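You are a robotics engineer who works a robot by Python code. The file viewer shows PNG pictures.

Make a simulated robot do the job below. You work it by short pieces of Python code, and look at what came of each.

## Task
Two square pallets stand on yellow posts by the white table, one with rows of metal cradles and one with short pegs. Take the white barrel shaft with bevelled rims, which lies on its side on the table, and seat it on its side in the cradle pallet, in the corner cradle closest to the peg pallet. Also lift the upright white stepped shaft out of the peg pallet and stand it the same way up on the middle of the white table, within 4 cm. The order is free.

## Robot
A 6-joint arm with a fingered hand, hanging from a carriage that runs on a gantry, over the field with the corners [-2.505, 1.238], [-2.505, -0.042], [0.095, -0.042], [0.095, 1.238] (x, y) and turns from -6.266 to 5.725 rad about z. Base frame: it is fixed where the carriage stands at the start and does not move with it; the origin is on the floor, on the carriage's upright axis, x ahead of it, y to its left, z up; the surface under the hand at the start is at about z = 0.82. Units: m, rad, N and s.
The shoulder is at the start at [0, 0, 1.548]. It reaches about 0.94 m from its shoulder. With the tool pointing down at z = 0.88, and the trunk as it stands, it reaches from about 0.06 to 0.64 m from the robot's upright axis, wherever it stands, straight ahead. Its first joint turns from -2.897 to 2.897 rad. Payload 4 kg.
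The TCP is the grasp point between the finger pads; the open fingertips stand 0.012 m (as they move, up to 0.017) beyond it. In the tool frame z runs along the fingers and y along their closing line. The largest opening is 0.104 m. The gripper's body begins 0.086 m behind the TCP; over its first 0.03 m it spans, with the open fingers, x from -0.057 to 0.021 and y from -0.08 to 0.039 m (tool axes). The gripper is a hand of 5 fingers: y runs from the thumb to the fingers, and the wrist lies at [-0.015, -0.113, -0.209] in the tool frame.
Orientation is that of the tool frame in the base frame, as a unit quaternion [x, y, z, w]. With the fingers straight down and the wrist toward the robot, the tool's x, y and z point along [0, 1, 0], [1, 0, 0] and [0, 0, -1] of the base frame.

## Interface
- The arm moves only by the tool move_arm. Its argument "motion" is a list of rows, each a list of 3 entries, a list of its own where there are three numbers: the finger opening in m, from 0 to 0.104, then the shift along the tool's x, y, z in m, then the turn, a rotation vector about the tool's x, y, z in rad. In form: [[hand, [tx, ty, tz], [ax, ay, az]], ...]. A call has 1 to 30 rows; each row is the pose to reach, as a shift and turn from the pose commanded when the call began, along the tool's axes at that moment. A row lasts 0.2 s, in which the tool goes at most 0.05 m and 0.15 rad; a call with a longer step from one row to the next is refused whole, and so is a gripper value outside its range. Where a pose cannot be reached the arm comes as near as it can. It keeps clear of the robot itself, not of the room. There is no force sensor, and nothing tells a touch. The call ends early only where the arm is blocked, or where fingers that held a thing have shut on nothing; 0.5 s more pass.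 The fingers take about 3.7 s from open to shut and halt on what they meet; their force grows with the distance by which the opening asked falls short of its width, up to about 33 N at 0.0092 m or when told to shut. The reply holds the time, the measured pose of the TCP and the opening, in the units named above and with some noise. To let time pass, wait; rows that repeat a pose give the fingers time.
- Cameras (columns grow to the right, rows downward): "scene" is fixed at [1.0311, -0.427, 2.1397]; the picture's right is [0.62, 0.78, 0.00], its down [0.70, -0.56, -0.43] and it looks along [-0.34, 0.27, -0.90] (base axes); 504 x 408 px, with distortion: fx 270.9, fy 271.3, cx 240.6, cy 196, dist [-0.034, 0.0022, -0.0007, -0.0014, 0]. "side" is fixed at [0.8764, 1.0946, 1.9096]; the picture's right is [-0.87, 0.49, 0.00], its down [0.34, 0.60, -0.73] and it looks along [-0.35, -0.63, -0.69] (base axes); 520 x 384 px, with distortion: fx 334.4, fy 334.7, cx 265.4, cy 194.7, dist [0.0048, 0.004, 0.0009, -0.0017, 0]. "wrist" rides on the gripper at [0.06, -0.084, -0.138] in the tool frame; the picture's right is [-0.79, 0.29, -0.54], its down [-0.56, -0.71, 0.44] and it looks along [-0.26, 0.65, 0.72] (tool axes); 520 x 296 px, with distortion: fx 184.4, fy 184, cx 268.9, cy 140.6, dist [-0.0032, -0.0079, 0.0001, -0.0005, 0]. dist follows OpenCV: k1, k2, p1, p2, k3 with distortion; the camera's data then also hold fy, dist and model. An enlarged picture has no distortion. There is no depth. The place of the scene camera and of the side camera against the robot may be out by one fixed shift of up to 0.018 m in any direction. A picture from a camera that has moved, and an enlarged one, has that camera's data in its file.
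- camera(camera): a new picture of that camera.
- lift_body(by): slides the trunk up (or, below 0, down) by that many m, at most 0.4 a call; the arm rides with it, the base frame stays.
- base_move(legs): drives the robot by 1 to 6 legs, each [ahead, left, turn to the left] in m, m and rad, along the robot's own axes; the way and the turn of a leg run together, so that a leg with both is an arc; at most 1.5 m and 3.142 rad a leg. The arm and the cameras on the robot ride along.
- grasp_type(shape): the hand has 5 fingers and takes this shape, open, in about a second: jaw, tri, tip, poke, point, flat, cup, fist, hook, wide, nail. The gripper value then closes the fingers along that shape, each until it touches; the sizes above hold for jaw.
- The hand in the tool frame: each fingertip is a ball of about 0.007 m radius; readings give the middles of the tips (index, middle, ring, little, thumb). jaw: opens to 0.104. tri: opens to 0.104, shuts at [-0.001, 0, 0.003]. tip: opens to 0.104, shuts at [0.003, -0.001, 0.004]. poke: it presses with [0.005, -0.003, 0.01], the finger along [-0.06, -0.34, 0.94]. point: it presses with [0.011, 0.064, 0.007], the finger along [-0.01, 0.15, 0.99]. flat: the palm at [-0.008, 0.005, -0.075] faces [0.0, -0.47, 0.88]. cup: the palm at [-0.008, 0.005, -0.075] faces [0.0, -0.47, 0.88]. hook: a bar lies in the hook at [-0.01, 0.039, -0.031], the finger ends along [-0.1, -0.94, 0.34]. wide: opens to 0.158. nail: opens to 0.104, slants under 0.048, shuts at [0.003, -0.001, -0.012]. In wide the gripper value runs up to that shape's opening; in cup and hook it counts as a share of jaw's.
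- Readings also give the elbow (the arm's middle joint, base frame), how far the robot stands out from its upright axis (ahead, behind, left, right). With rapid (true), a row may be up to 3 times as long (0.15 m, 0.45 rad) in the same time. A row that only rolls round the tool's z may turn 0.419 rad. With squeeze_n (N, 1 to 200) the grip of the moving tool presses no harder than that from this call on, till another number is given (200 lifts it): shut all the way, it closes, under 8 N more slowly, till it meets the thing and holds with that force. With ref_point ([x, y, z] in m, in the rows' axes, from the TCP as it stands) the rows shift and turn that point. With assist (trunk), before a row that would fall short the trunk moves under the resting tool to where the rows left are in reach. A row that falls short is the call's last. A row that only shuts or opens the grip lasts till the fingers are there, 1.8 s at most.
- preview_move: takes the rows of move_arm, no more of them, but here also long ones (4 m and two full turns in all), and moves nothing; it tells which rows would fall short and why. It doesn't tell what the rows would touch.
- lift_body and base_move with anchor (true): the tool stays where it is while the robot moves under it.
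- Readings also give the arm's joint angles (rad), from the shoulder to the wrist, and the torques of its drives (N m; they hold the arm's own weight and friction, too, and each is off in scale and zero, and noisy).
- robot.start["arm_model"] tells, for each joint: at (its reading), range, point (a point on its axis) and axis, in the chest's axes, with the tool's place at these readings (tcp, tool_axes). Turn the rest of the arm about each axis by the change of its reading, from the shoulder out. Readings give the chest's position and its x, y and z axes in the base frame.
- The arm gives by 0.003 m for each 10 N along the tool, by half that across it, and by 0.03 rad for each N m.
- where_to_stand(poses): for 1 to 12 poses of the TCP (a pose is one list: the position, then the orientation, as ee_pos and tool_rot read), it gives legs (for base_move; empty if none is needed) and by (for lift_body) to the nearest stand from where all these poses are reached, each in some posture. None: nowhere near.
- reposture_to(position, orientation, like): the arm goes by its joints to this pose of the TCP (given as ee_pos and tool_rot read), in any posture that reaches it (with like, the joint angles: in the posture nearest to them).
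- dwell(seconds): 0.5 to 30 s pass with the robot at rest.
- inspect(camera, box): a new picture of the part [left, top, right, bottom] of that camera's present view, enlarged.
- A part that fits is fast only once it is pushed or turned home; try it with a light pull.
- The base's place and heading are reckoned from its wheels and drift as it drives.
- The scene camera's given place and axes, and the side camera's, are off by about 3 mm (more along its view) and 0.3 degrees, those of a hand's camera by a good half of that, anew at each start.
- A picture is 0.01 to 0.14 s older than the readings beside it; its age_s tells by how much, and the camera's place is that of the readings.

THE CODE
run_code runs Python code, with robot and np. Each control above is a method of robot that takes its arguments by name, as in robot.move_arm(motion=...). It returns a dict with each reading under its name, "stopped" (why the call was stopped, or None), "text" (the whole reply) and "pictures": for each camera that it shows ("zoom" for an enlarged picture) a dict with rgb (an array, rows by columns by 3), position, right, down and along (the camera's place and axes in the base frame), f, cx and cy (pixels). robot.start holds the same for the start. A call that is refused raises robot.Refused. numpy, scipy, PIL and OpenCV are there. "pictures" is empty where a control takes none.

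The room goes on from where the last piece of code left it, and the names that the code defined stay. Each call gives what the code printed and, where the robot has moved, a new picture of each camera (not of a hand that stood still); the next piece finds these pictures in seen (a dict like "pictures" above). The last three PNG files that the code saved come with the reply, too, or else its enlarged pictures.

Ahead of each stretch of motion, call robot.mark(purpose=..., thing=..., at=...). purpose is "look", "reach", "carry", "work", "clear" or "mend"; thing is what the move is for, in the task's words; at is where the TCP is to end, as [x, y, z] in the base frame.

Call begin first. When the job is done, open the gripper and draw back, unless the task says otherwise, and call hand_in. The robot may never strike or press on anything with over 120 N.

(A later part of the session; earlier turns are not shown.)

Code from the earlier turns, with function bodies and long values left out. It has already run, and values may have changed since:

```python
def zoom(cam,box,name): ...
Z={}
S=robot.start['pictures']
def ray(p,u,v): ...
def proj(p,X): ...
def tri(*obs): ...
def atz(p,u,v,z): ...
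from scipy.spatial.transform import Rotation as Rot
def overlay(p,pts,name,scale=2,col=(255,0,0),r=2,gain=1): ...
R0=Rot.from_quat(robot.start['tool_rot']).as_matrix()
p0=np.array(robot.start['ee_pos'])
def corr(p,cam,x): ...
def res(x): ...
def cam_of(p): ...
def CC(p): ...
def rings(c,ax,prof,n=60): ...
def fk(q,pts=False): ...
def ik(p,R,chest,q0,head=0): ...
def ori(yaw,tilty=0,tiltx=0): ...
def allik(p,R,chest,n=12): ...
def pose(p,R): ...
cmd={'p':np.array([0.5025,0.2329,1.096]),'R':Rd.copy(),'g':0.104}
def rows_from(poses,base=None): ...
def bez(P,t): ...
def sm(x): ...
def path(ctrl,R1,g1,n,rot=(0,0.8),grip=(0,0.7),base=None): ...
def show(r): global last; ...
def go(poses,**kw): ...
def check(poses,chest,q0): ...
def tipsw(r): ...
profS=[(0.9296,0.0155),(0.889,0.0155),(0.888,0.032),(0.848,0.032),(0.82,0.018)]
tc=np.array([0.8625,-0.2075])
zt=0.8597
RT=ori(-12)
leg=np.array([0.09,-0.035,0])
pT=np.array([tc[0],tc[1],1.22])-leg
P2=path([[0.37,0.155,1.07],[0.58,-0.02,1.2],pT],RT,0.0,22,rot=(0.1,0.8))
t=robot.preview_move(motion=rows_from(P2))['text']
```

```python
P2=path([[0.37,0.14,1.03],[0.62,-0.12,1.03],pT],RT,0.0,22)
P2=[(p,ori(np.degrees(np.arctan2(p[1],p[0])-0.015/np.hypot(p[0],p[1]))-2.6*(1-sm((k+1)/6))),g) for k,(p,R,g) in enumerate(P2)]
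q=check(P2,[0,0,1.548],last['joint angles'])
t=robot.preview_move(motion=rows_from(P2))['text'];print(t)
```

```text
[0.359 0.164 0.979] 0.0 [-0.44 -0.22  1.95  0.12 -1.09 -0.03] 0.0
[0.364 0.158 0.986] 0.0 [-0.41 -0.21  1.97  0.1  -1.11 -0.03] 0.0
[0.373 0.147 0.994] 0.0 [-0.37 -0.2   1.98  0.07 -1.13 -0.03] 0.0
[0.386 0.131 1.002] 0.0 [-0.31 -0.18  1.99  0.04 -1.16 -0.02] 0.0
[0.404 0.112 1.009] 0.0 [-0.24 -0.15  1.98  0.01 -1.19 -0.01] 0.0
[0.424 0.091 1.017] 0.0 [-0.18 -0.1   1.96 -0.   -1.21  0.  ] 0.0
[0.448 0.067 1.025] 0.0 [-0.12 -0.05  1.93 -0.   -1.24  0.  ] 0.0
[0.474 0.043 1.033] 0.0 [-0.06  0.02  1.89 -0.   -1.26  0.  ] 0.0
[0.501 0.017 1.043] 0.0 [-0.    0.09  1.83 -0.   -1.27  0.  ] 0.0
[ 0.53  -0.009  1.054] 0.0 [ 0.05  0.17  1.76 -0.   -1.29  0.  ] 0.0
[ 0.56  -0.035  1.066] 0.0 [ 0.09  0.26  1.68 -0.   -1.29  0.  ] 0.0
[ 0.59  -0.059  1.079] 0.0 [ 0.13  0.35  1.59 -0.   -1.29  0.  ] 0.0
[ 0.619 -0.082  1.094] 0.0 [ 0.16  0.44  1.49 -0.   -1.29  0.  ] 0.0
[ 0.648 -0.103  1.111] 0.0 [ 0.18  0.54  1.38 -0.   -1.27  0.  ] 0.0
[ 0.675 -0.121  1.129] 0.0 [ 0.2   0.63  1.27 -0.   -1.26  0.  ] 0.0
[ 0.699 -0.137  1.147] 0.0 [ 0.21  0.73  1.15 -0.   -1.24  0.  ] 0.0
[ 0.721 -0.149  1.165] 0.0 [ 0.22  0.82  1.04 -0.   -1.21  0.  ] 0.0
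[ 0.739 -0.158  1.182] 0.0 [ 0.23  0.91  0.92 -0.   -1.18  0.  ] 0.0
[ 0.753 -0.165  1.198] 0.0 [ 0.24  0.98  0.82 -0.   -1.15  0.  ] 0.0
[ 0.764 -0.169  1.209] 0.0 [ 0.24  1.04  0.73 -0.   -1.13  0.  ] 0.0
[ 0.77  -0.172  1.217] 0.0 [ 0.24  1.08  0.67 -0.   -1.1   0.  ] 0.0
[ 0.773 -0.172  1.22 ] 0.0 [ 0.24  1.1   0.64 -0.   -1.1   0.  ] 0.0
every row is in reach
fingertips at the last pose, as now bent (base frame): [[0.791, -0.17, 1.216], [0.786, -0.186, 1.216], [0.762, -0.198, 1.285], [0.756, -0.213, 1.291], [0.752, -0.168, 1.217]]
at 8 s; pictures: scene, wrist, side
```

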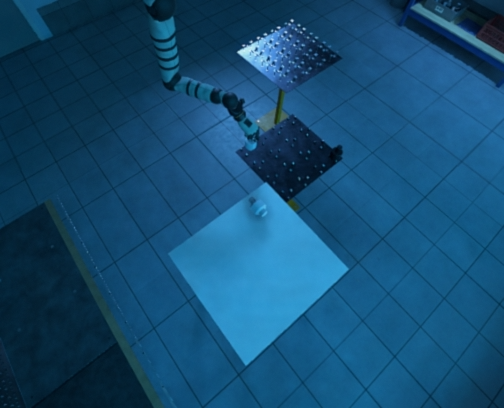

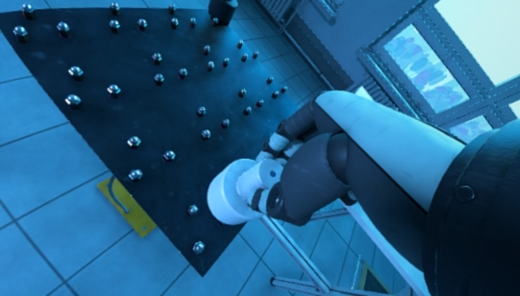

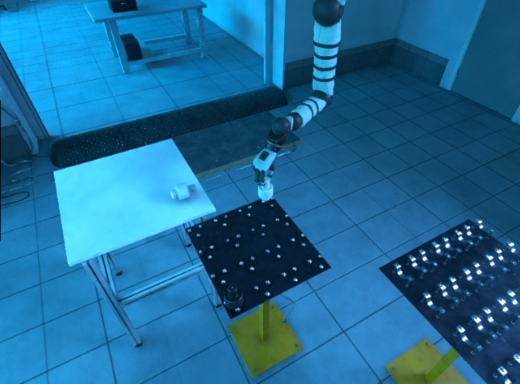

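```python
r=go(P2)
if not r['stopped']:
    r=robot.base_move(legs=[leg.tolist()]);cmd['p']=cmd['p']+leg;show(r)
```

```text
stopped None
t 13.0
ee_pos [0.7726, -0.1709, 1.22]
tool_rot [0.787, 0.617, -0.003, 0.0]
gripper_width 0.0172
fingertips [[0.0076, 0.018, 0.0043], [-0.0102, 0.0155, 0.0039], [-0.0268, -0.0041, -0.0649], [-0.043, -0.0066, -0.0709], [-0.0001, -0.0209, 0.0023]]
joint angles [0.234, 1.103, 0.0, 0.637, 0.014, -1.098, -0.01]
joint torques [0.19, 29.46, -0.95, 10.32, -0.12, 1.15, -0.08]
chest position [0.0011, 0.0002, 1.5481]
robot x, y, heading [0.0026, 0.0007, -0.004]
err [0.0001 0.0016 0.    ] [-0.0037  0.0047 -0.0023]
stopped None
t 14.3
ee_pos [0.8605, -0.2054, 1.2204]
tool_rot [0.787, 0.617, -0.003, 0.0]
gripper_width 0.0172
fingertips [[0.0076, 0.018, 0.0043], [-0.0102, 0.0155, 0.0039], [-0.0268, -0.0041, -0.0649], [-0.043, -0.0066, -0.0709], [-0.0001, -0.0209, 0.0023]]
joint angles [0.234, 1.101, 0.0, 0.639, 0.014, -1.098, -0.01]
joint torques [-0.05, 29.45, -0.88, 10.33, -0.02, 1.25, -0.08]
chest position [0.0895, -0.0341, 1.5478]
robot x, y, heading [0.0912, -0.0338, 0.003]
err [-0.002   0.0021  0.0004] [-0.0037  0.0047 -0.0023]
at 14 s; pictures: scene, wrist, side
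```

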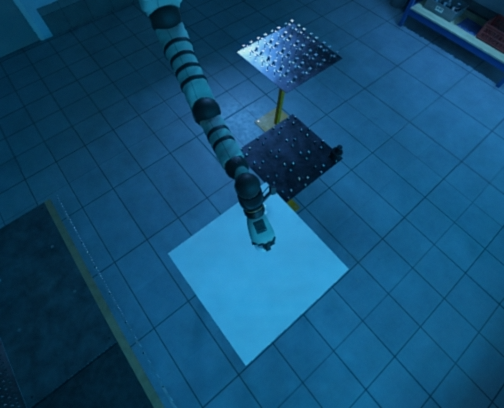

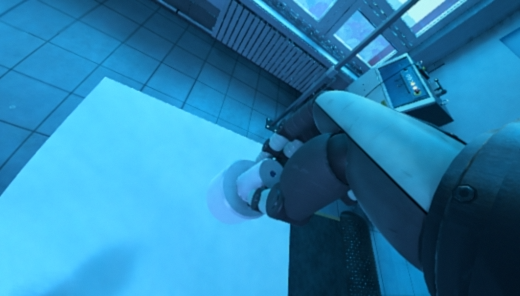

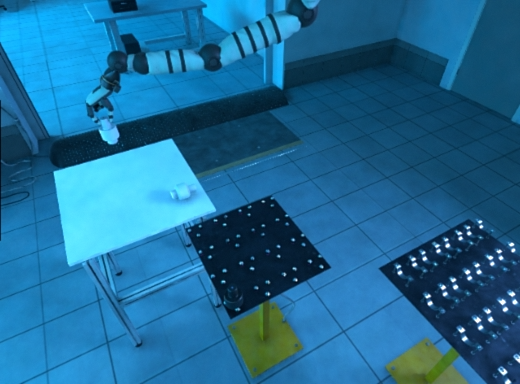

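```python
r=robot.lift_body(by=-0.243);cmd['p']=cmd['p']+[0,0,-0.243];show(r)
def box(cam,X,w,h):
    u,v=proj(CC(S[cam]),X);return [int(u-w/2),int(v-h/2),int(u+w/2),int(v+h/2)]
X=[tc[0],tc[1],0.93]
Z['s1']=zoom('side',box('side',X,76,56),'s1');Z['s2']=zoom('scene',box('scene',X,70,56),'s2');Z['w']=zoom('wrist',[130,110,390,296],'w')
e=np.array(r['ee_pos']);c=e+[0,-0.0005,-0.916]
pts=list(rings(c,[0,0,1],profS))+tipsw(last)+[[tc[0],tc[1],zt]]
overlay(CC(Z['s1']),pts,'s1',r=1);overlay(CC(Z['s2']),pts,'s2',r=1);overlay(Z['w'],pts,'w',r=1)
```

```text
stopped None
t 18.0
ee_pos [0.8614, -0.2051, 0.978]
tool_rot [0.787, 0.617, -0.003, 0.0]
gripper_width 0.0172
fingertips [[0.0076, 0.018, 0.0043], [-0.0102, 0.0155, 0.0039], [-0.0268, -0.0041, -0.0649], [-0.043, -0.0066, -0.0709], [-0.0001, -0.0209, 0.0023]]
joint angles [0.234, 1.105, 0.0, 0.635, 0.014, -1.096, -0.01]
joint torques [0.25, 29.31, -1.03, 9.76, -0.17, 1.31, -0.07]
chest position [0.0889, -0.0344, 1.3062]
robot x, y, heading [0.0916, -0.0339, 0.003]
err [-0.0011  0.0024  0.001 ] [-0.0037  0.0047 -0.0023]
s1 (385, 520, 3) {'position': array([0.8764, 1.0946, 1.9096]), 'right': array([-0.8734,  0.487 ,  0.    ]), 'down': array([ 0.3352,  0.6011, -0.7254]), 'along': array([-0.3533, -0.6336, -0.6883]), 'f': 2305.7, 'cx': 1224.6, 'cy': 314.5, 'age_s': 0.102}
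s2 (408, 504, 3) {'position': array([ 1.0311, -0.427 ,  2.1397]), 'right': array([0.6227, 0.7824, 0.    ]), 'down': array([ 0.7049, -0.561 , -0.434 ]), 'along': array([-0.3396,  0.2703, -0.9009]), 'f': 1939.4, 'cx': 126.2, 'cy': -234.2, 'age_s': 0.08}
w (295, 520, 3) {'position': array([ 0.7963, -0.1272,  1.116 ]), 'right': array([ 0.0956, -0.8337,  0.5439]), 'down': array([-0.8201, -0.3756, -0.4317]), 'along': array([ 0.5641, -0.4048, -0.7197]), 'f': 287.8, 'cx': 274.1, 'cy': 47.9, 'age_s': 0.019}
at 18 s; pictures: scene, wrist, side, s1.png, s2.png, w.png
```

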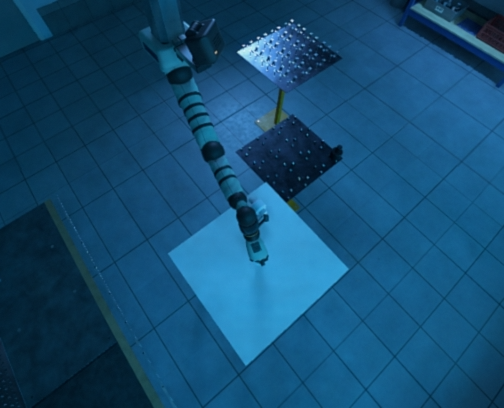

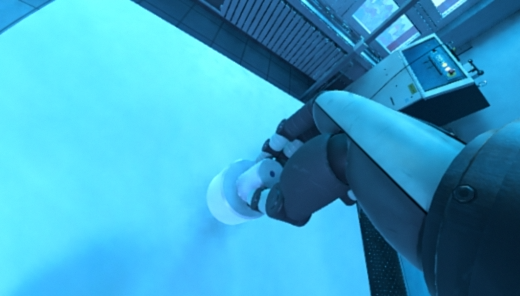

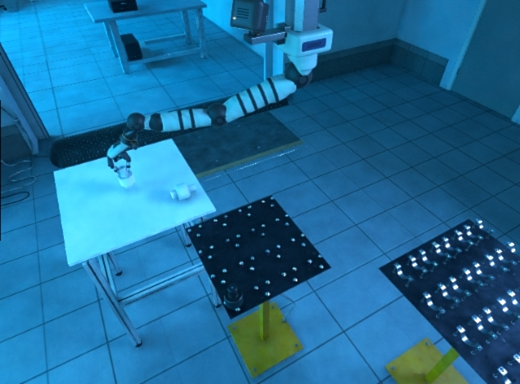

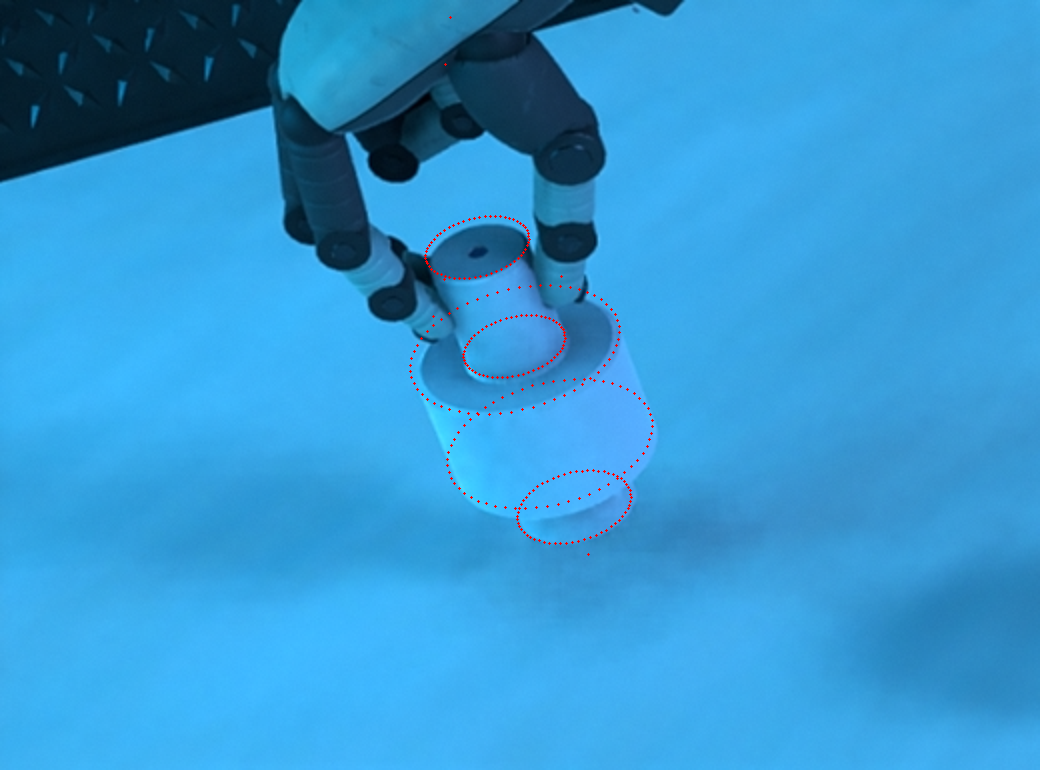

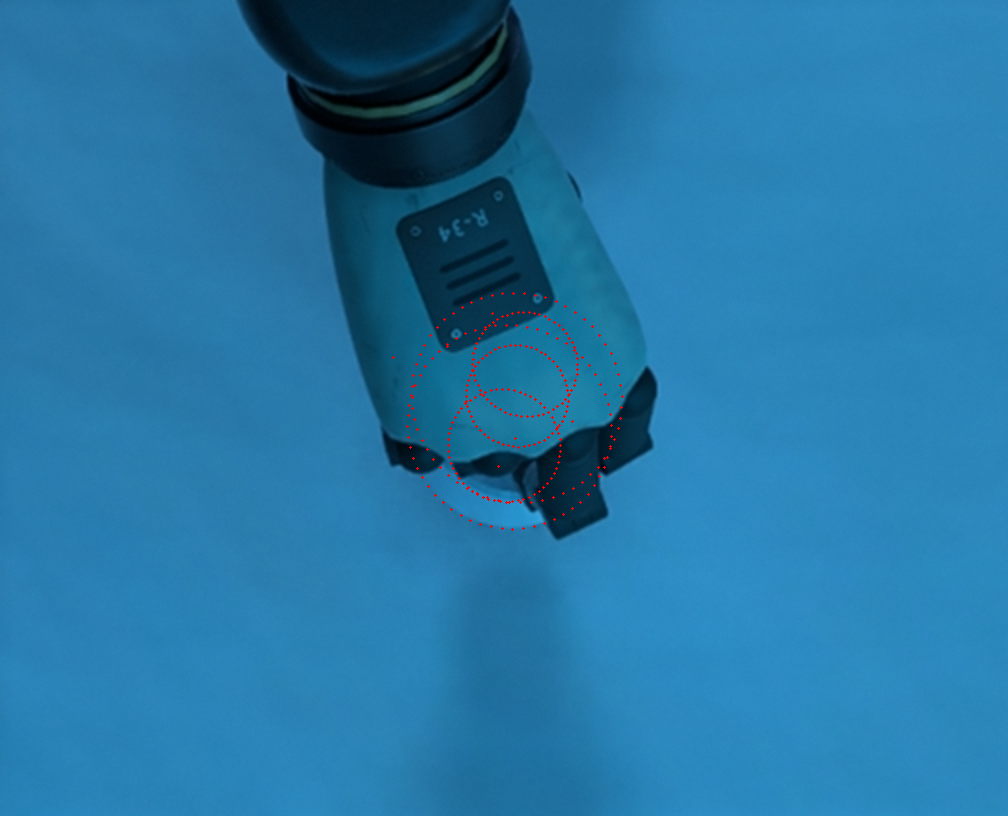

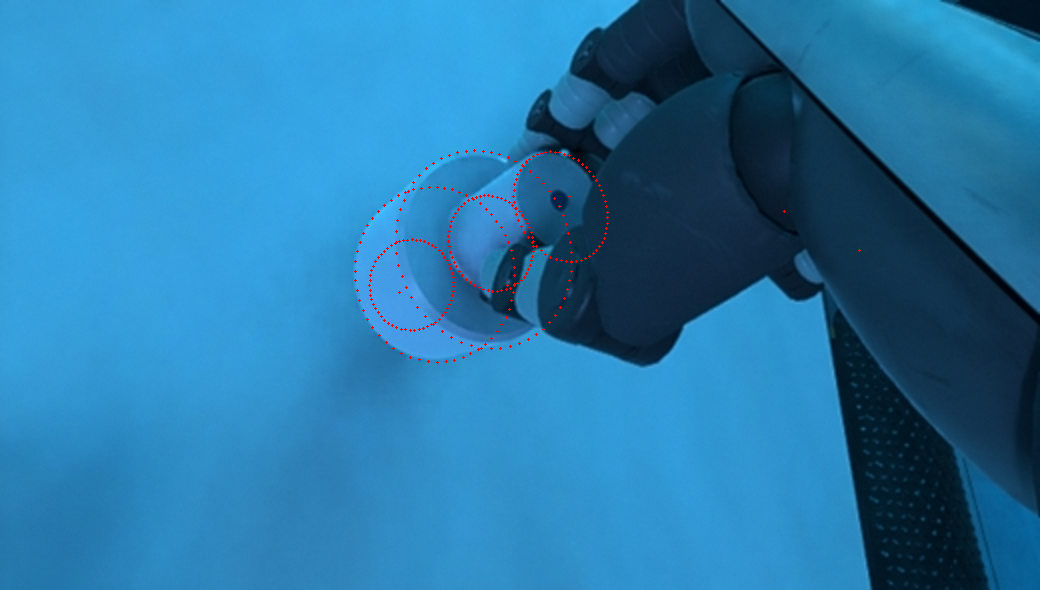

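```python
P3=path([cmd['p']+[0.0005,-0.001,-0.0235]],cmd['R'],0.0,6)
r=go(P3)
Z['s1']=zoom('side',box('side',X,76,56),'s1');Z['w']=zoom('wrist',[130,110,390,296],'w')
e=np.array(r['ee_pos']);c=e+[0,-0.0005,-0.916]
pts=list(rings(c,[0,0,1],profS))+tipsw(last)+[[tc[0],tc[1],zt]]
overlay(CC(Z['s1']),[],'s1',r=1);overlay(Z['w'],pts,'w',r=1)
```

```text
stopped None
t 19.7
ee_pos [0.8623, -0.2073, 0.9559]
tool_rot [0.787, 0.617, -0.002, 0.0]
gripper_width 0.0177
fingertips [[0.0075, 0.0155, 0.0038], [-0.0102, 0.0155, 0.0039], [-0.0268, -0.0041, -0.0649], [-0.043, -0.0066, -0.0709], [-0.0001, -0.0209, 0.0023]]
joint angles [0.236, 1.107, 0.0, 0.564, 0.009, -1.026, -0.009]
joint torques [0.34, 25.91, -1.24, 7.66, -0.23, 0.94, -0.04]
chest position [0.0893, -0.0345, 1.3062]
robot x, y, heading [0.0916, -0.0339, 0.003]
err [-0.0007  0.0012  0.0024] [-0.0025  0.0031 -0.0023]
s1 (385, 520, 3) {'position': array([0.8764, 1.0946, 1.9096]), 'right': array([-0.8734,  0.487 ,  0.    ]), 'down': array([ 0.3352,  0.6011, -0.7254]), 'along': array([-0.3533, -0.6336, -0.6883]), 'f': 2305.7, 'cx': 1224.6, 'cy': 314.5, 'age_s': 0.061}
w (295, 520, 3) {'position': array([ 0.7972, -0.1277,  1.0945]), 'right': array([ 0.0961, -0.8319,  0.5465]), 'down': array([-0.8189, -0.3783, -0.4318]), 'along': array([ 0.566 , -0.4059, -0.7176]), 'f': 287.8, 'cx': 274.1, 'cy': 47.9, 'age_s': 0.045}
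at 20 s; pictures: scene, wrist, side, s1.png, w.png
```

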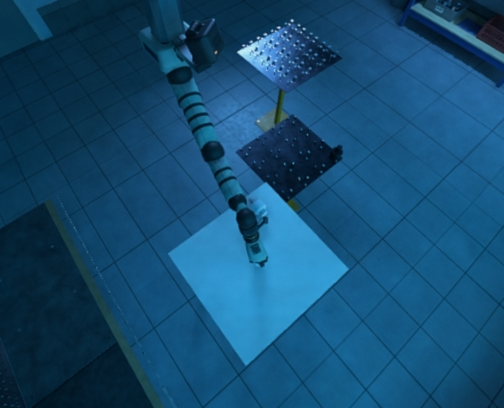

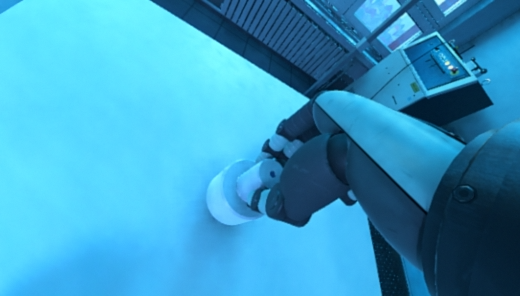

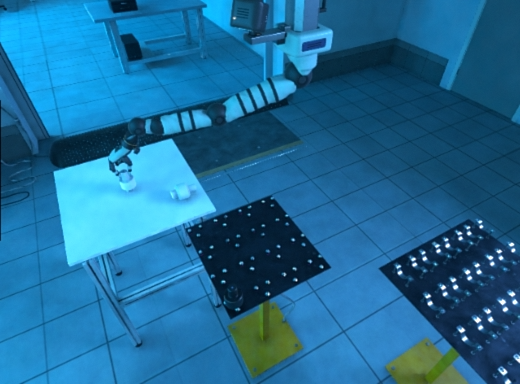

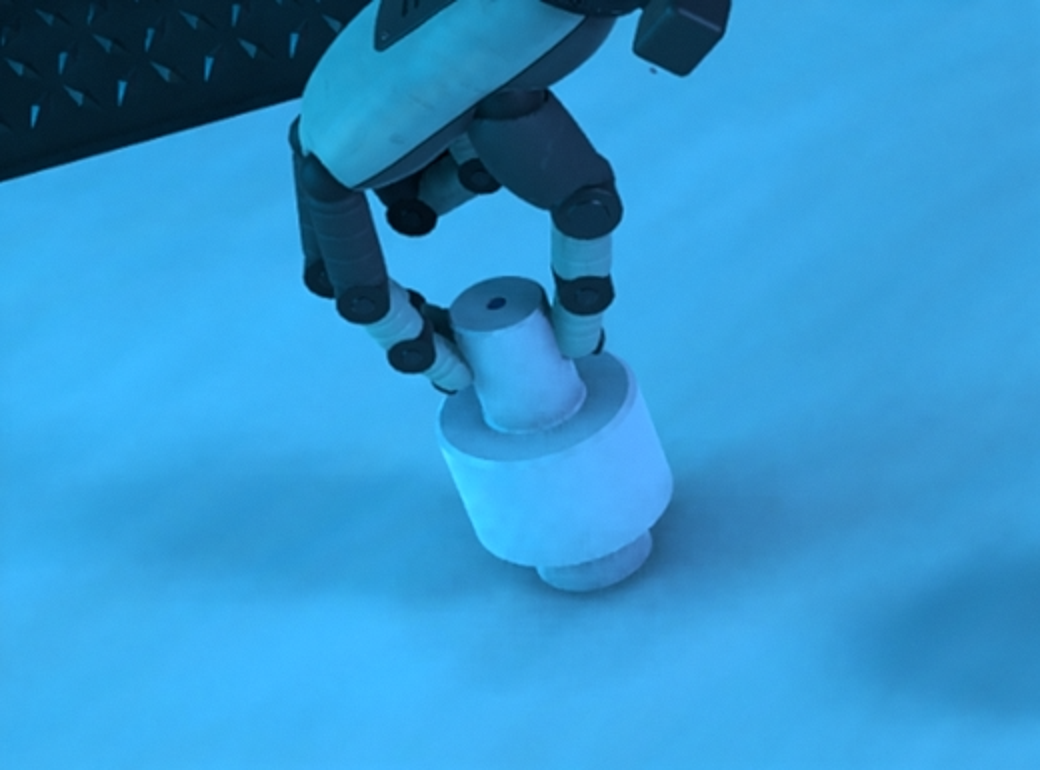

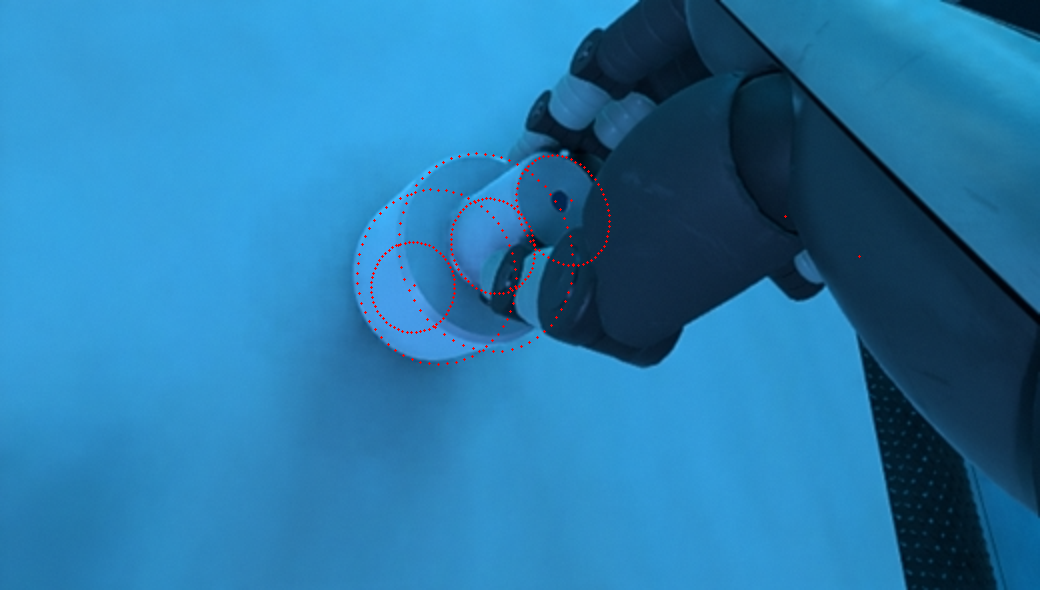

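```python
robot.mark(purpose='clear',thing='white stepped shaft',at=(cmd['p']+[0,0,0.195]).tolist())
r=go([(cmd['p'],cmd['R'],0.06)])
if r['gripper_width']>0.05:
    r=robot.lift_body(by=0.195);cmd['p']=cmd['p']+[0,0,0.195];show(r)
Z['s1']=zoom('side',box('side',X,76,56),'s1')
Z['b2']=zoom('side',[152,170,212,214],'b2')
def toolplane(p,u,v,x,R,o):
    a,d=ray(p,u,v);a=R.T@(a-o);d=R.T@d;return a+d*(x-a[0])/d[0]
print('ring PIP',toolplane(CC(Z['k2']),222,295,-0.029,R0,p0),'ring DIP',toolplane(CC(Z['l2']),234,228,-0.027,R0,p0),'little DIP',toolplane(CC(Z['k2']),160,268,-0.045,R0,p0),'little PIP',toolplane(CC(Z['k2']),185,290,-0.049,R0,p0))
cB=np.array([0.6648,-0.040,0.8953]);aB=np.array([1,-0.01,0])
profB=[(-0.060,0.0165),(0.0475,0.0175),(-0.0255,0.027),(0.0255,0.027),(-0.0185,0.035),(0.0185,0.035)]
overlay(CC(Z['a']),rings(cB,aB,profB),'a',r=1);overlay(CC(Z['b2']),rings(cB,aB,profB),'b2',r=1)
```

```text
stopped None
t 21.4
ee_pos [0.8612, -0.2064, 0.9527]
tool_rot [0.787, 0.617, -0.003, 0.0]
gripper_width 0.0607
fingertips [[0.0087, 0.0371, 0.0042], [-0.0098, 0.0368, 0.0038], [-0.0261, -0.0077, -0.0557], [-0.0414, -0.0096, -0.0621], [0.0001, -0.0385, 0.0026]]
joint angles [0.236, 1.103, 0.0, 0.562, 0.01, -1.023, -0.009]
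joint torques [-0.1, 27.87, -0.92, 9.09, -0.09, 0.91, -0.03]
chest position [0.0892, -0.0344, 1.3061]
robot x, y, heading [0.0916, -0.0339, 0.003]
err [-0.0018  0.0021 -0.0008] [-0.0037  0.0047 -0.0023]
stopped None
t 24.4
ee_pos [0.8618, -0.2054, 1.1468]
tool_rot [0.787, 0.617, -0.003, 0.0]
gripper_width 0.061
fingertips [[0.0087, 0.0371, 0.0042], [-0.0098, 0.0368, 0.0038], [-0.0258, -0.0076, -0.0544], [-0.0414, -0.0096, -0.0621], [0.0001, -0.0385, 0.0026]]
joint angles [0.236, 1.105, 0.0, 0.557, 0.01, -1.019, -0.009]
joint torques [-0.17, 27.84, -0.99, 9.17, -0.08, 0.83, -0.11]
chest position [0.0896, -0.0338, 1.4994]
robot x, y, heading [0.0916, -0.0339, 0.003]
err [-0.0012  0.0031 -0.0017] [-0.0037  0.0047 -0.0023]
s1 (385, 520, 3) {'position': array([0.8764, 1.0946, 1.9096]), 'right': array([-0.8734,  0.487 ,  0.    ]), 'down': array([ 0.3352,  0.6011, -0.7254]), 'along': array([-0.3533, -0.6336, -0.6883]), 'f': 2305.7, 'cx': 1224.6, 'cy': 314.5, 'age_s': 0.121}
b2 (385, 520, 3) {'position': array([0.8764, 1.0946, 1.9096]), 'right': array([-0.8734,  0.487 ,  0.    ]), 'down': array([ 0.3352,  0.6011, -0.7254]), 'along': array([-0.3533, -0.6336, -0.6883]), 'f': 2906.4, 'cx': 983.5, 'cy': 216.2, 'age_s': 0.121}
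ring PIP [-0.029   0.0324 -0.0346] ring DIP [-0.027   0.0008 -0.028 ] little DIP [-0.045  -0.0026 -0.0367] little PIP [-0.049   0.0216 -0.0442]
at 24 s; pictures: scene, wrist, side, s1.png, a.png, b2.png
```

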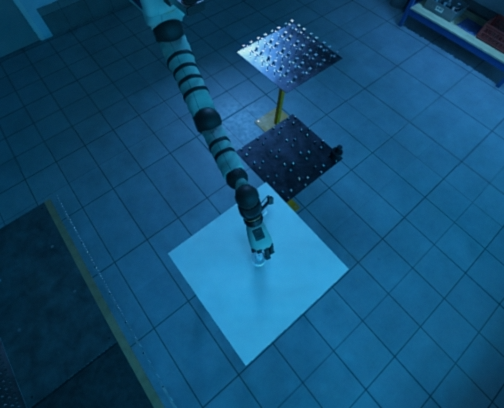

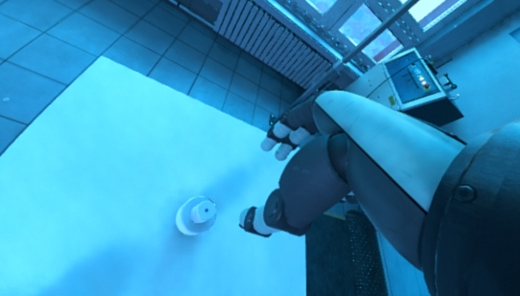

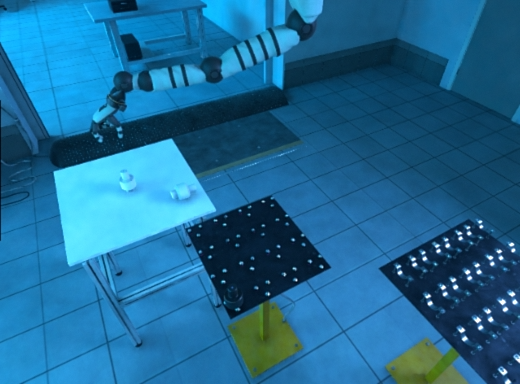

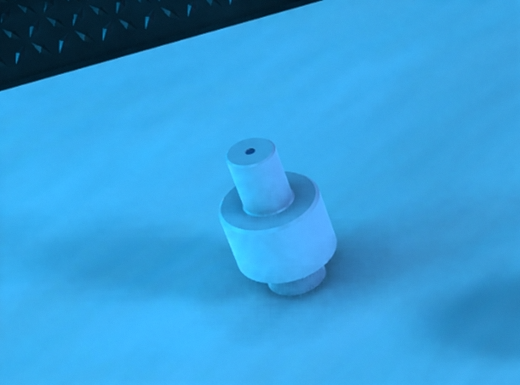

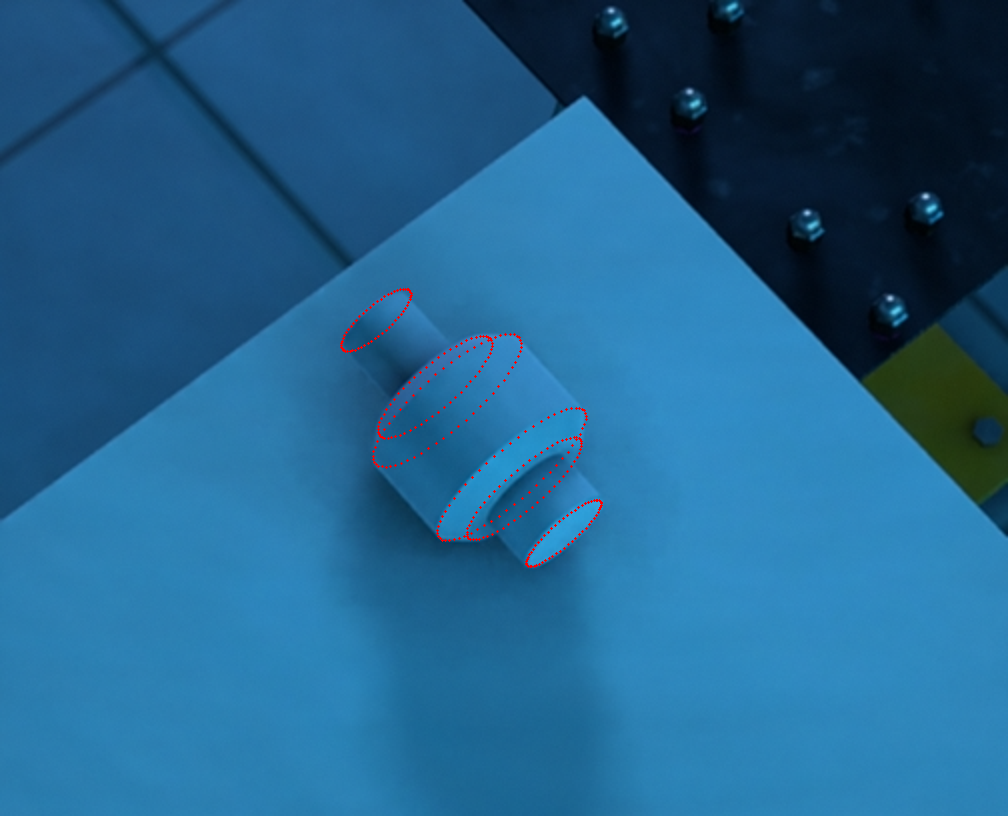

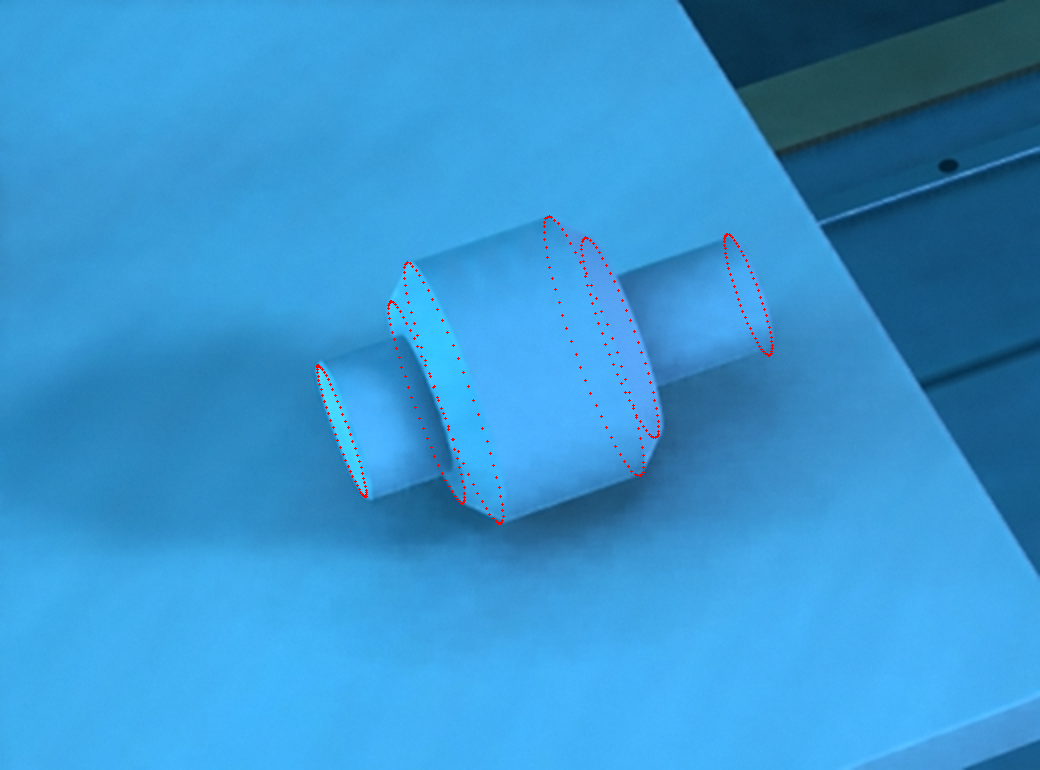

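```python
print('stepped shaft top',atz(CC(Z['s1']),250.5,151.5,0.969))
chest=np.array([0.09,-0.035,1.5])
RB=ori(89.4,-28,0)
pB=cB-RB@np.array([0,0,0.007])
q0,e=ik(cmd['p'],cmd['R'],chest,last['joint angles']);print(q0,e)
qg,e=ik(pB+[0,0,0.012],RB,chest,[0.38,0.58,0,0.68,-1.11,-0.66,-1.16]);print(qg,e)
qp,e=ik(pB+[0.005,0,0.09],RB,chest,qg);print(qp,e)
def jpath(Q,chest,g1,n,grip=(0,0.6)):
    ts=np.linspace(0,1,200);F=[fk(bez(Q,t)) for t in ts]
    ds=[np.hypot(np.linalg.norm(b[0]-a[0])/0.05,Rot.from_matrix(b[1]@a[1].T).magnitude()/0.15) for a,b in zip(F[:-1],F[1:])]
    s=np.r_[0,np.cumsum(ds)];out=[]
    for k in range(1,n+1):
        u=k/n;p,R=fk(bez(Q,np.interp(sm(u)*s[-1],s,ts)))
        out.append((p+chest,R,cmd['g']+(g1-cmd['g'])*np.clip((u-grip[0])/(grip[1]-grip[0]),0,1)))
    return out
def steps(P):
    L=[(cmd['p'],cmd['R'],0)]+P
    return max(np.linalg.norm(b[0]-a[0]) for a,b in zip(L[:-1],L[1:])),max(Rot.from_matrix(b[1]@a[1].T).magnitude() for a,b in zip(L[:-1],L[1:]))
P4=jpath([q0,qp,qp,qg],chest,0.098,22)
print(steps(P4))
q=check(P4,chest,q0)
for p,R,g in P4[-11:]:
    print([(p+R@np.array(t)-cB).round(3) for t in [[0.01,0.056,0.004],[-0.01,0.056,0.004],[0,-0.056,0.003]]])
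print(robot.preview_move(motion=rows_from(P4+[(pB,RB,0.09),(pB+[0,0,0.06],RB,0.09)]))['text'])
```

```text
stepped shaft top [ 0.8606 -0.2047  0.969 ]
[ 0.2401  1.1019  0.      0.5662 -0.0018 -1.0223  0.0004] 1.810998625682068e-13
[ 0.3832  0.5683  0.      0.7773 -1.1837 -0.7186 -1.0195] 1.7099158284456524e-08
[ 0.3897  0.5908  0.      1.027  -1.4395 -0.7899 -0.6578] 8.512522513228972e-09
(np.float64(0.024959566215021975), 0.1354890600078612)
[ 0.863 -0.208  1.147] 0.063 [ 0.24  1.1   0.57 -0.01 -1.02 -0.  ] 0.0
[ 0.862 -0.205  1.144] 0.066 [ 0.24  1.09  0.58 -0.04 -1.02 -0.02] 0.0
[ 0.861 -0.202  1.138] 0.069 [ 0.25  1.07  0.59 -0.08 -1.01 -0.04] 0.0
[ 0.858 -0.197  1.131] 0.072 [ 0.25  1.05  0.61 -0.14 -1.   -0.06] 0.0
[ 0.855 -0.19   1.122] 0.074 [ 0.26  1.03  0.63 -0.21 -0.99 -0.1 ] 0.0
[ 0.85  -0.182  1.112] 0.077 [ 0.27  1.    0.66 -0.29 -0.98 -0.13] 0.0
[ 0.844 -0.172  1.101] 0.08 [ 0.28  0.97  0.69 -0.38 -0.96 -0.17] 0.0
[ 0.835 -0.161  1.089] 0.083 [ 0.29  0.93  0.72 -0.48 -0.94 -0.22] 0.0
[ 0.825 -0.15   1.077] 0.086 [ 0.3   0.9   0.75 -0.58 -0.93 -0.27] 0.0
[ 0.812 -0.137  1.064] 0.089 [ 0.31  0.86  0.78 -0.68 -0.91 -0.32] 0.0
[ 0.798 -0.124  1.052] 0.092 [ 0.32  0.82  0.82 -0.79 -0.89 -0.37] 0.0
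[ 0.781 -0.111  1.04 ] 0.095 [ 0.33  0.78  0.85 -0.89 -0.88 -0.42] 0.0
[ 0.764 -0.097  1.029] 0.097 [ 0.34  0.75  0.88 -0.99 -0.86 -0.47] 0.0
[ 0.745 -0.085  1.017] 0.098 [ 0.35  0.71  0.9  -1.08 -0.84 -0.52] 0.0
[ 0.727 -0.073  1.006] 0.098 [ 0.36  0.68  0.92 -1.16 -0.83 -0.57] 0.0
[ 0.709 -0.062  0.996] 0.098 [ 0.37  0.65  0.94 -1.23 -0.81 -0.62] 0.0
[ 0.692 -0.053  0.984] 0.098 [ 0.38  0.62  0.94 -1.29 -0.79 -0.68] 0.0
[ 0.678 -0.045  0.97 ] 0.098 [ 0.38  0.6   0.93 -1.31 -0.77 -0.76] 0.0
[ 0.668 -0.04   0.95 ] 0.098 [ 0.39  0.58  0.88 -1.29 -0.75 -0.86] 0.0
[ 0.665 -0.039  0.93 ] 0.098 [ 0.38  0.57  0.83 -1.23 -0.73 -0.95] 0.0
[ 0.662 -0.04   0.918] 0.098 [ 0.38  0.57  0.79 -1.2  -0.72 -1.  ] 0.0
[ 0.662 -0.04   0.913] 0.098 [ 0.38  0.57  0.78 -1.18 -0.72 -1.02] 0.0
[array([ 0.146, -0.022,  0.139]), array([ 0.16 , -0.034,  0.146]), array([ 0.082, -0.114,  0.141])]
[array([ 0.122, -0.006,  0.127]), array([ 0.138, -0.016,  0.134]), array([ 0.07 , -0.105,  0.129])]
[array([0.097, 0.009, 0.116]), array([0.114, 0.001, 0.123]), array([ 0.058, -0.096,  0.118])]
[array([0.073, 0.023, 0.104]), array([0.09 , 0.017, 0.112]), array([ 0.045, -0.086,  0.108])]
[array([0.049, 0.034, 0.093]), array([0.067, 0.03 , 0.101]), array([ 0.033, -0.077,  0.097])]
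[array([0.027, 0.044, 0.081]), array([0.045, 0.041, 0.09 ]), array([ 0.021, -0.068,  0.086])]
[array([0.009, 0.052, 0.067]), array([0.027, 0.051, 0.076]), array([ 0.011, -0.061,  0.072])]
[array([-0.002,  0.057,  0.047]), array([0.015, 0.056, 0.057]), array([ 0.004, -0.056,  0.052])]
[array([-0.007,  0.057,  0.027]), array([0.011, 0.057, 0.037]), array([ 0.001, -0.055,  0.032])]
[array([-0.009,  0.056,  0.014]), array([0.009, 0.056, 0.024]), array([-0.002, -0.056,  0.02 ])]
[array([-0.01 ,  0.056,  0.01 ]), array([0.008, 0.056, 0.019]), array([-0.002, -0.056,  0.016])]
every row is in reach
fingertips at the last pose, as now bent (base frame): [[0.654, -0.001, 0.954], [0.671, -0.001, 0.962], [0.657, -0.045, 1.022], [0.668, -0.048, 1.036], [0.661, -0.076, 0.959]]
at 24 s; pictures: scene, wrist, side
```

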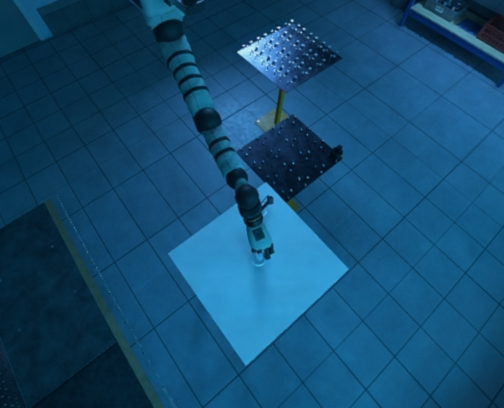

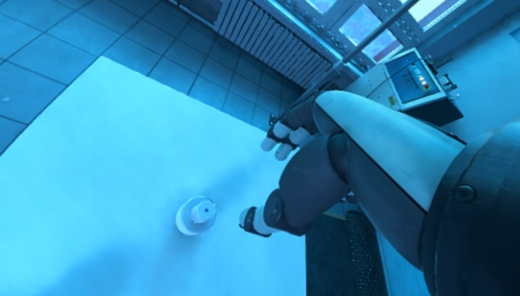

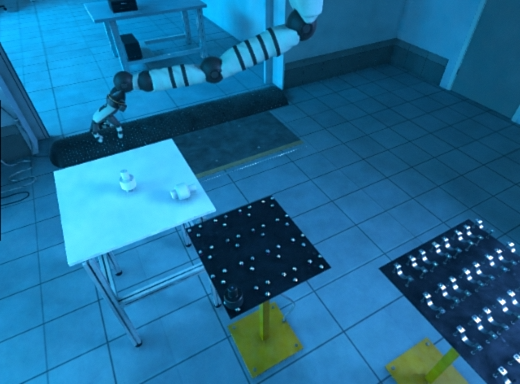

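```python
robot.mark(purpose='reach',thing='white barrel shaft',at=pB.tolist())
r=go(P4)
def look(X,c,a,extra=[],tag=''):
    Z['s1']=zoom('side',box('side',X,70,52),'s1');Z['s2']=zoom('scene',box('scene',X,56,46),'s2');Z['w']=zoom('wrist',[120,100,390,296],'w')
    pts=list(rings(c,a,profB))+tipsw(last)+list(extra)
    overlay(CC(Z['s1']),pts,'s1',r=1);overlay(CC(Z['s2']),pts,'s2',r=1,gain=1.3);overlay(Z['w'],pts,'w',r=1)
look(cB+[0,0,0.02],cB,aB)
```

```text
stopped None
t 29.3
ee_pos [0.6596, -0.0388, 0.9124]
tool_rot [0.004, 0.971, -0.002, 0.24]
gripper_width 0.0951
fingertips [[0.0107, 0.0553, 0.0049], [-0.0108, 0.0559, 0.0044], [-0.0258, -0.0076, -0.0544], [-0.0414, -0.0096, -0.0621], [0.0004, -0.0575, 0.0026]]
joint angles [0.382, 0.567, 0.0, 0.777, -1.183, -0.723, -1.019]
joint torques [0.34, 19.46, -1.1, 7.2, -0.56, 0.98, -0.05]
chest position [0.0896, -0.0337, 1.4994]
robot x, y, heading [0.0916, -0.0339, 0.003]
err [-0.0019  0.0012 -0.0011] [-0.0019  0.0041  0.0017]
s1 (385, 520, 3) {'position': array([0.8764, 1.0946, 1.9096]), 'right': array([-0.8734,  0.487 ,  0.    ]), 'down': array([ 0.3352,  0.6011, -0.7254]), 'along': array([-0.3533, -0.6336, -0.6883]), 'f': 2479.2, 'cx': 884.3, 'cy': 249.6, 'age_s': 0.066}
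s2 (408, 504, 3) {'position': array([ 1.0311, -0.427 ,  2.1397]), 'right': array([0.6227, 0.7824, 0.    ]), 'down': array([ 0.7049, -0.561 , -0.434 ]), 'along': array([-0.3396,  0.2703, -0.9009]), 'f': 2405.4, 'cx': 96.8, 'cy': 124.1, 'age_s': 0.111}
w (295, 520, 3) {'position': array([ 0.5407, -0.1206,  1.0069]), 'right': array([0.4485, 0.287 , 0.8465]), 'down': array([ 0.69  , -0.7131, -0.1239]), 'along': array([ 0.568 ,  0.6396, -0.5179]), 'f': 272.6, 'cx': 281.1, 'cy': 60.4, 'age_s': 0.05}
at 29 s; pictures: scene, wrist, side, s1.png, s2.png, w.png
```

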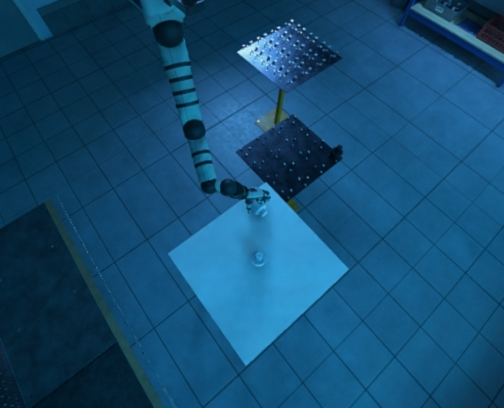

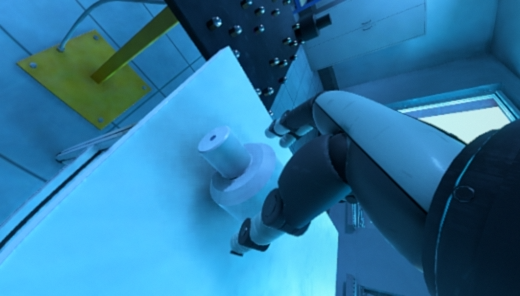

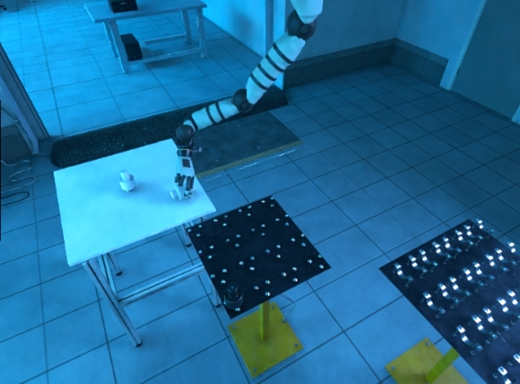

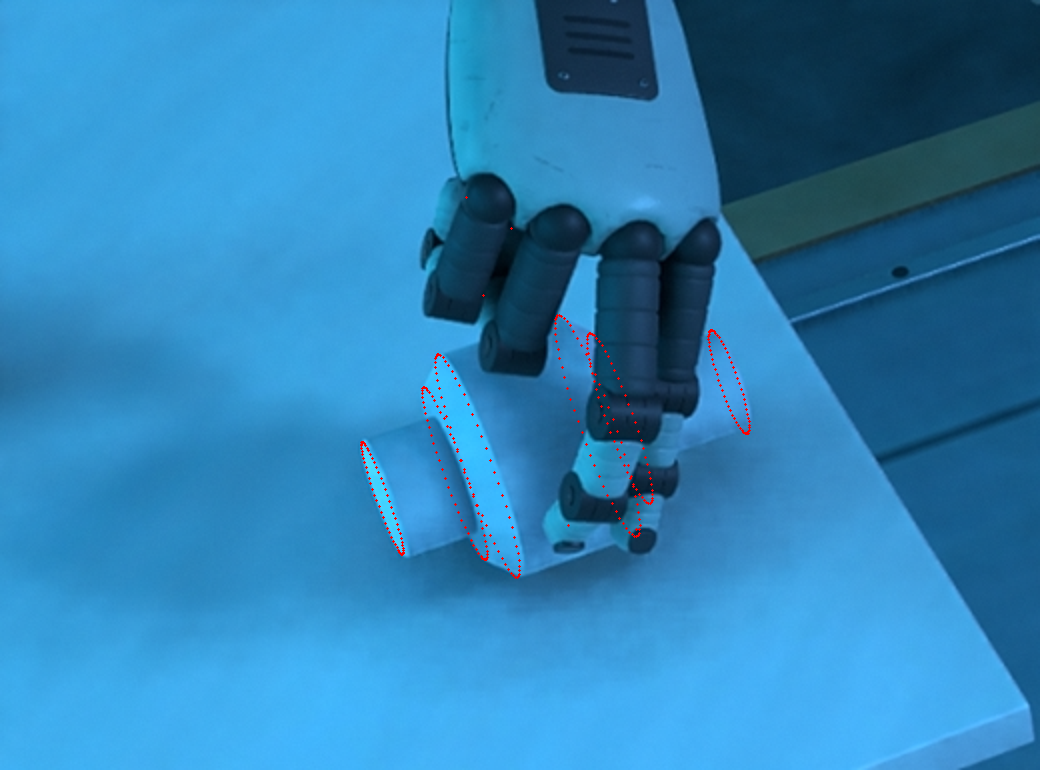

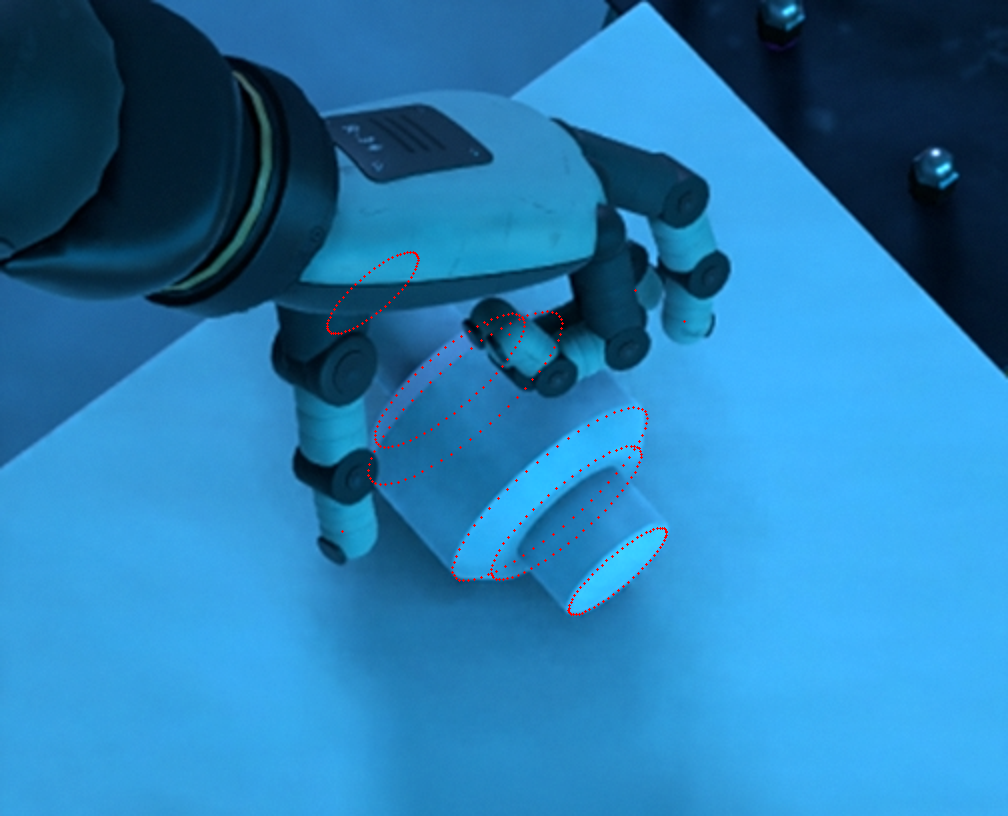

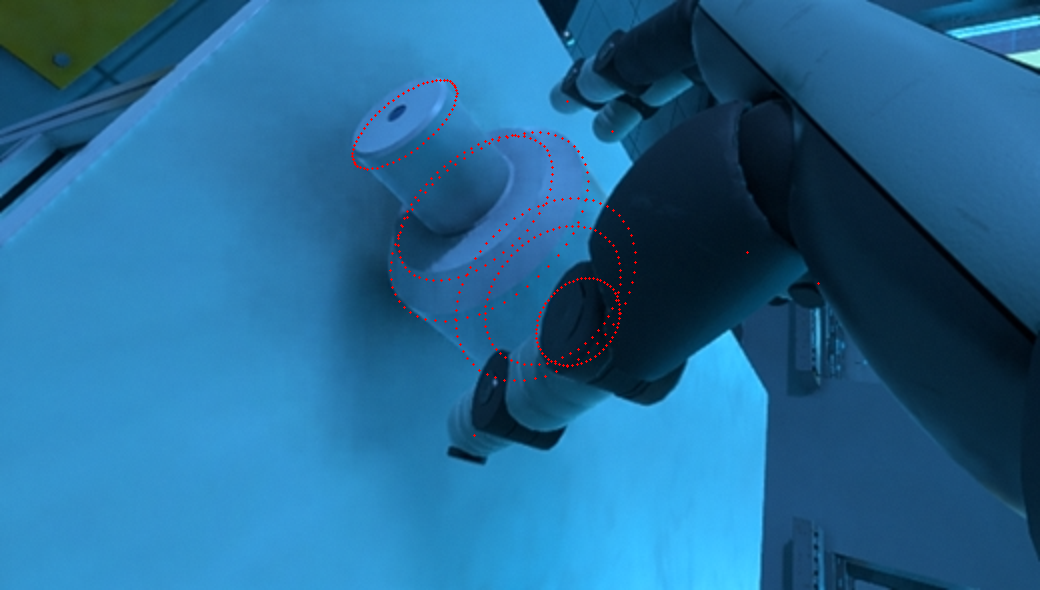

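```python
P5=path([cmd['p']+[0.002,-0.0003,-0.0125]],cmd['R'],0.082,4,grip=(0,1))
P5.append((P5[-1][0],P5[-1][1],0.0))
r=go(P5,squeeze_n=25)
look(cB+[0,0,0.02],cB,aB)
```

```text
stopped None
t 31.8
ee_pos [0.6622, -0.0391, 0.9014]
tool_rot [0.004, 0.971, -0.003, 0.24]
gripper_width 0.0682
fingertips [[0.0092, 0.0427, 0.0065], [-0.0097, 0.0416, 0.004], [-0.0254, -0.0072, -0.0604], [-0.042, -0.0102, -0.0653], [-0.0004, -0.0355, 0.0032]]
joint angles [0.377, 0.581, 0.0, 0.709, -1.134, -0.7, -1.084]
joint torques [-0.64, 18.69, -1.13, 6.98, -0.83, 0.94, 0.0]
chest position [0.0896, -0.0338, 1.4994]
robot x, y, heading [0.0916, -0.034, 0.003]
err [-0.0013  0.0012  0.0004] [-0.0039  0.0041  0.0013]
s1 (385, 520, 3) {'position': array([0.8764, 1.0946, 1.9096]), 'right': array([-0.8734,  0.487 ,  0.    ]), 'down': array([ 0.3352,  0.6011, -0.7254]), 'along': array([-0.3533, -0.6336, -0.6883]), 'f': 2479.2, 'cx': 884.3, 'cy': 249.6, 'age_s': 0.079}
s2 (408, 504, 3) {'position': array([ 1.0311, -0.427 ,  2.1397]), 'right': array([0.6227, 0.7824, 0.    ]), 'down': array([ 0.7049, -0.561 , -0.434 ]), 'along': array([-0.3396,  0.2703, -0.9009]), 'f': 2405.4, 'cx': 96.8, 'cy': 124.1, 'age_s': 0.124}
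w (295, 520, 3) {'position': array([ 0.5425, -0.1208,  0.9951]), 'right': array([0.4483, 0.2858, 0.847 ]), 'down': array([ 0.6898, -0.7133, -0.1245]), 'along': array([ 0.5686,  0.64  , -0.5169]), 'f': 272.6, 'cx': 281.1, 'cy': 60.4, 'age_s': 0.029}
at 32 s; pictures: scene, wrist, side, s1.png, s2.png, w.png
```

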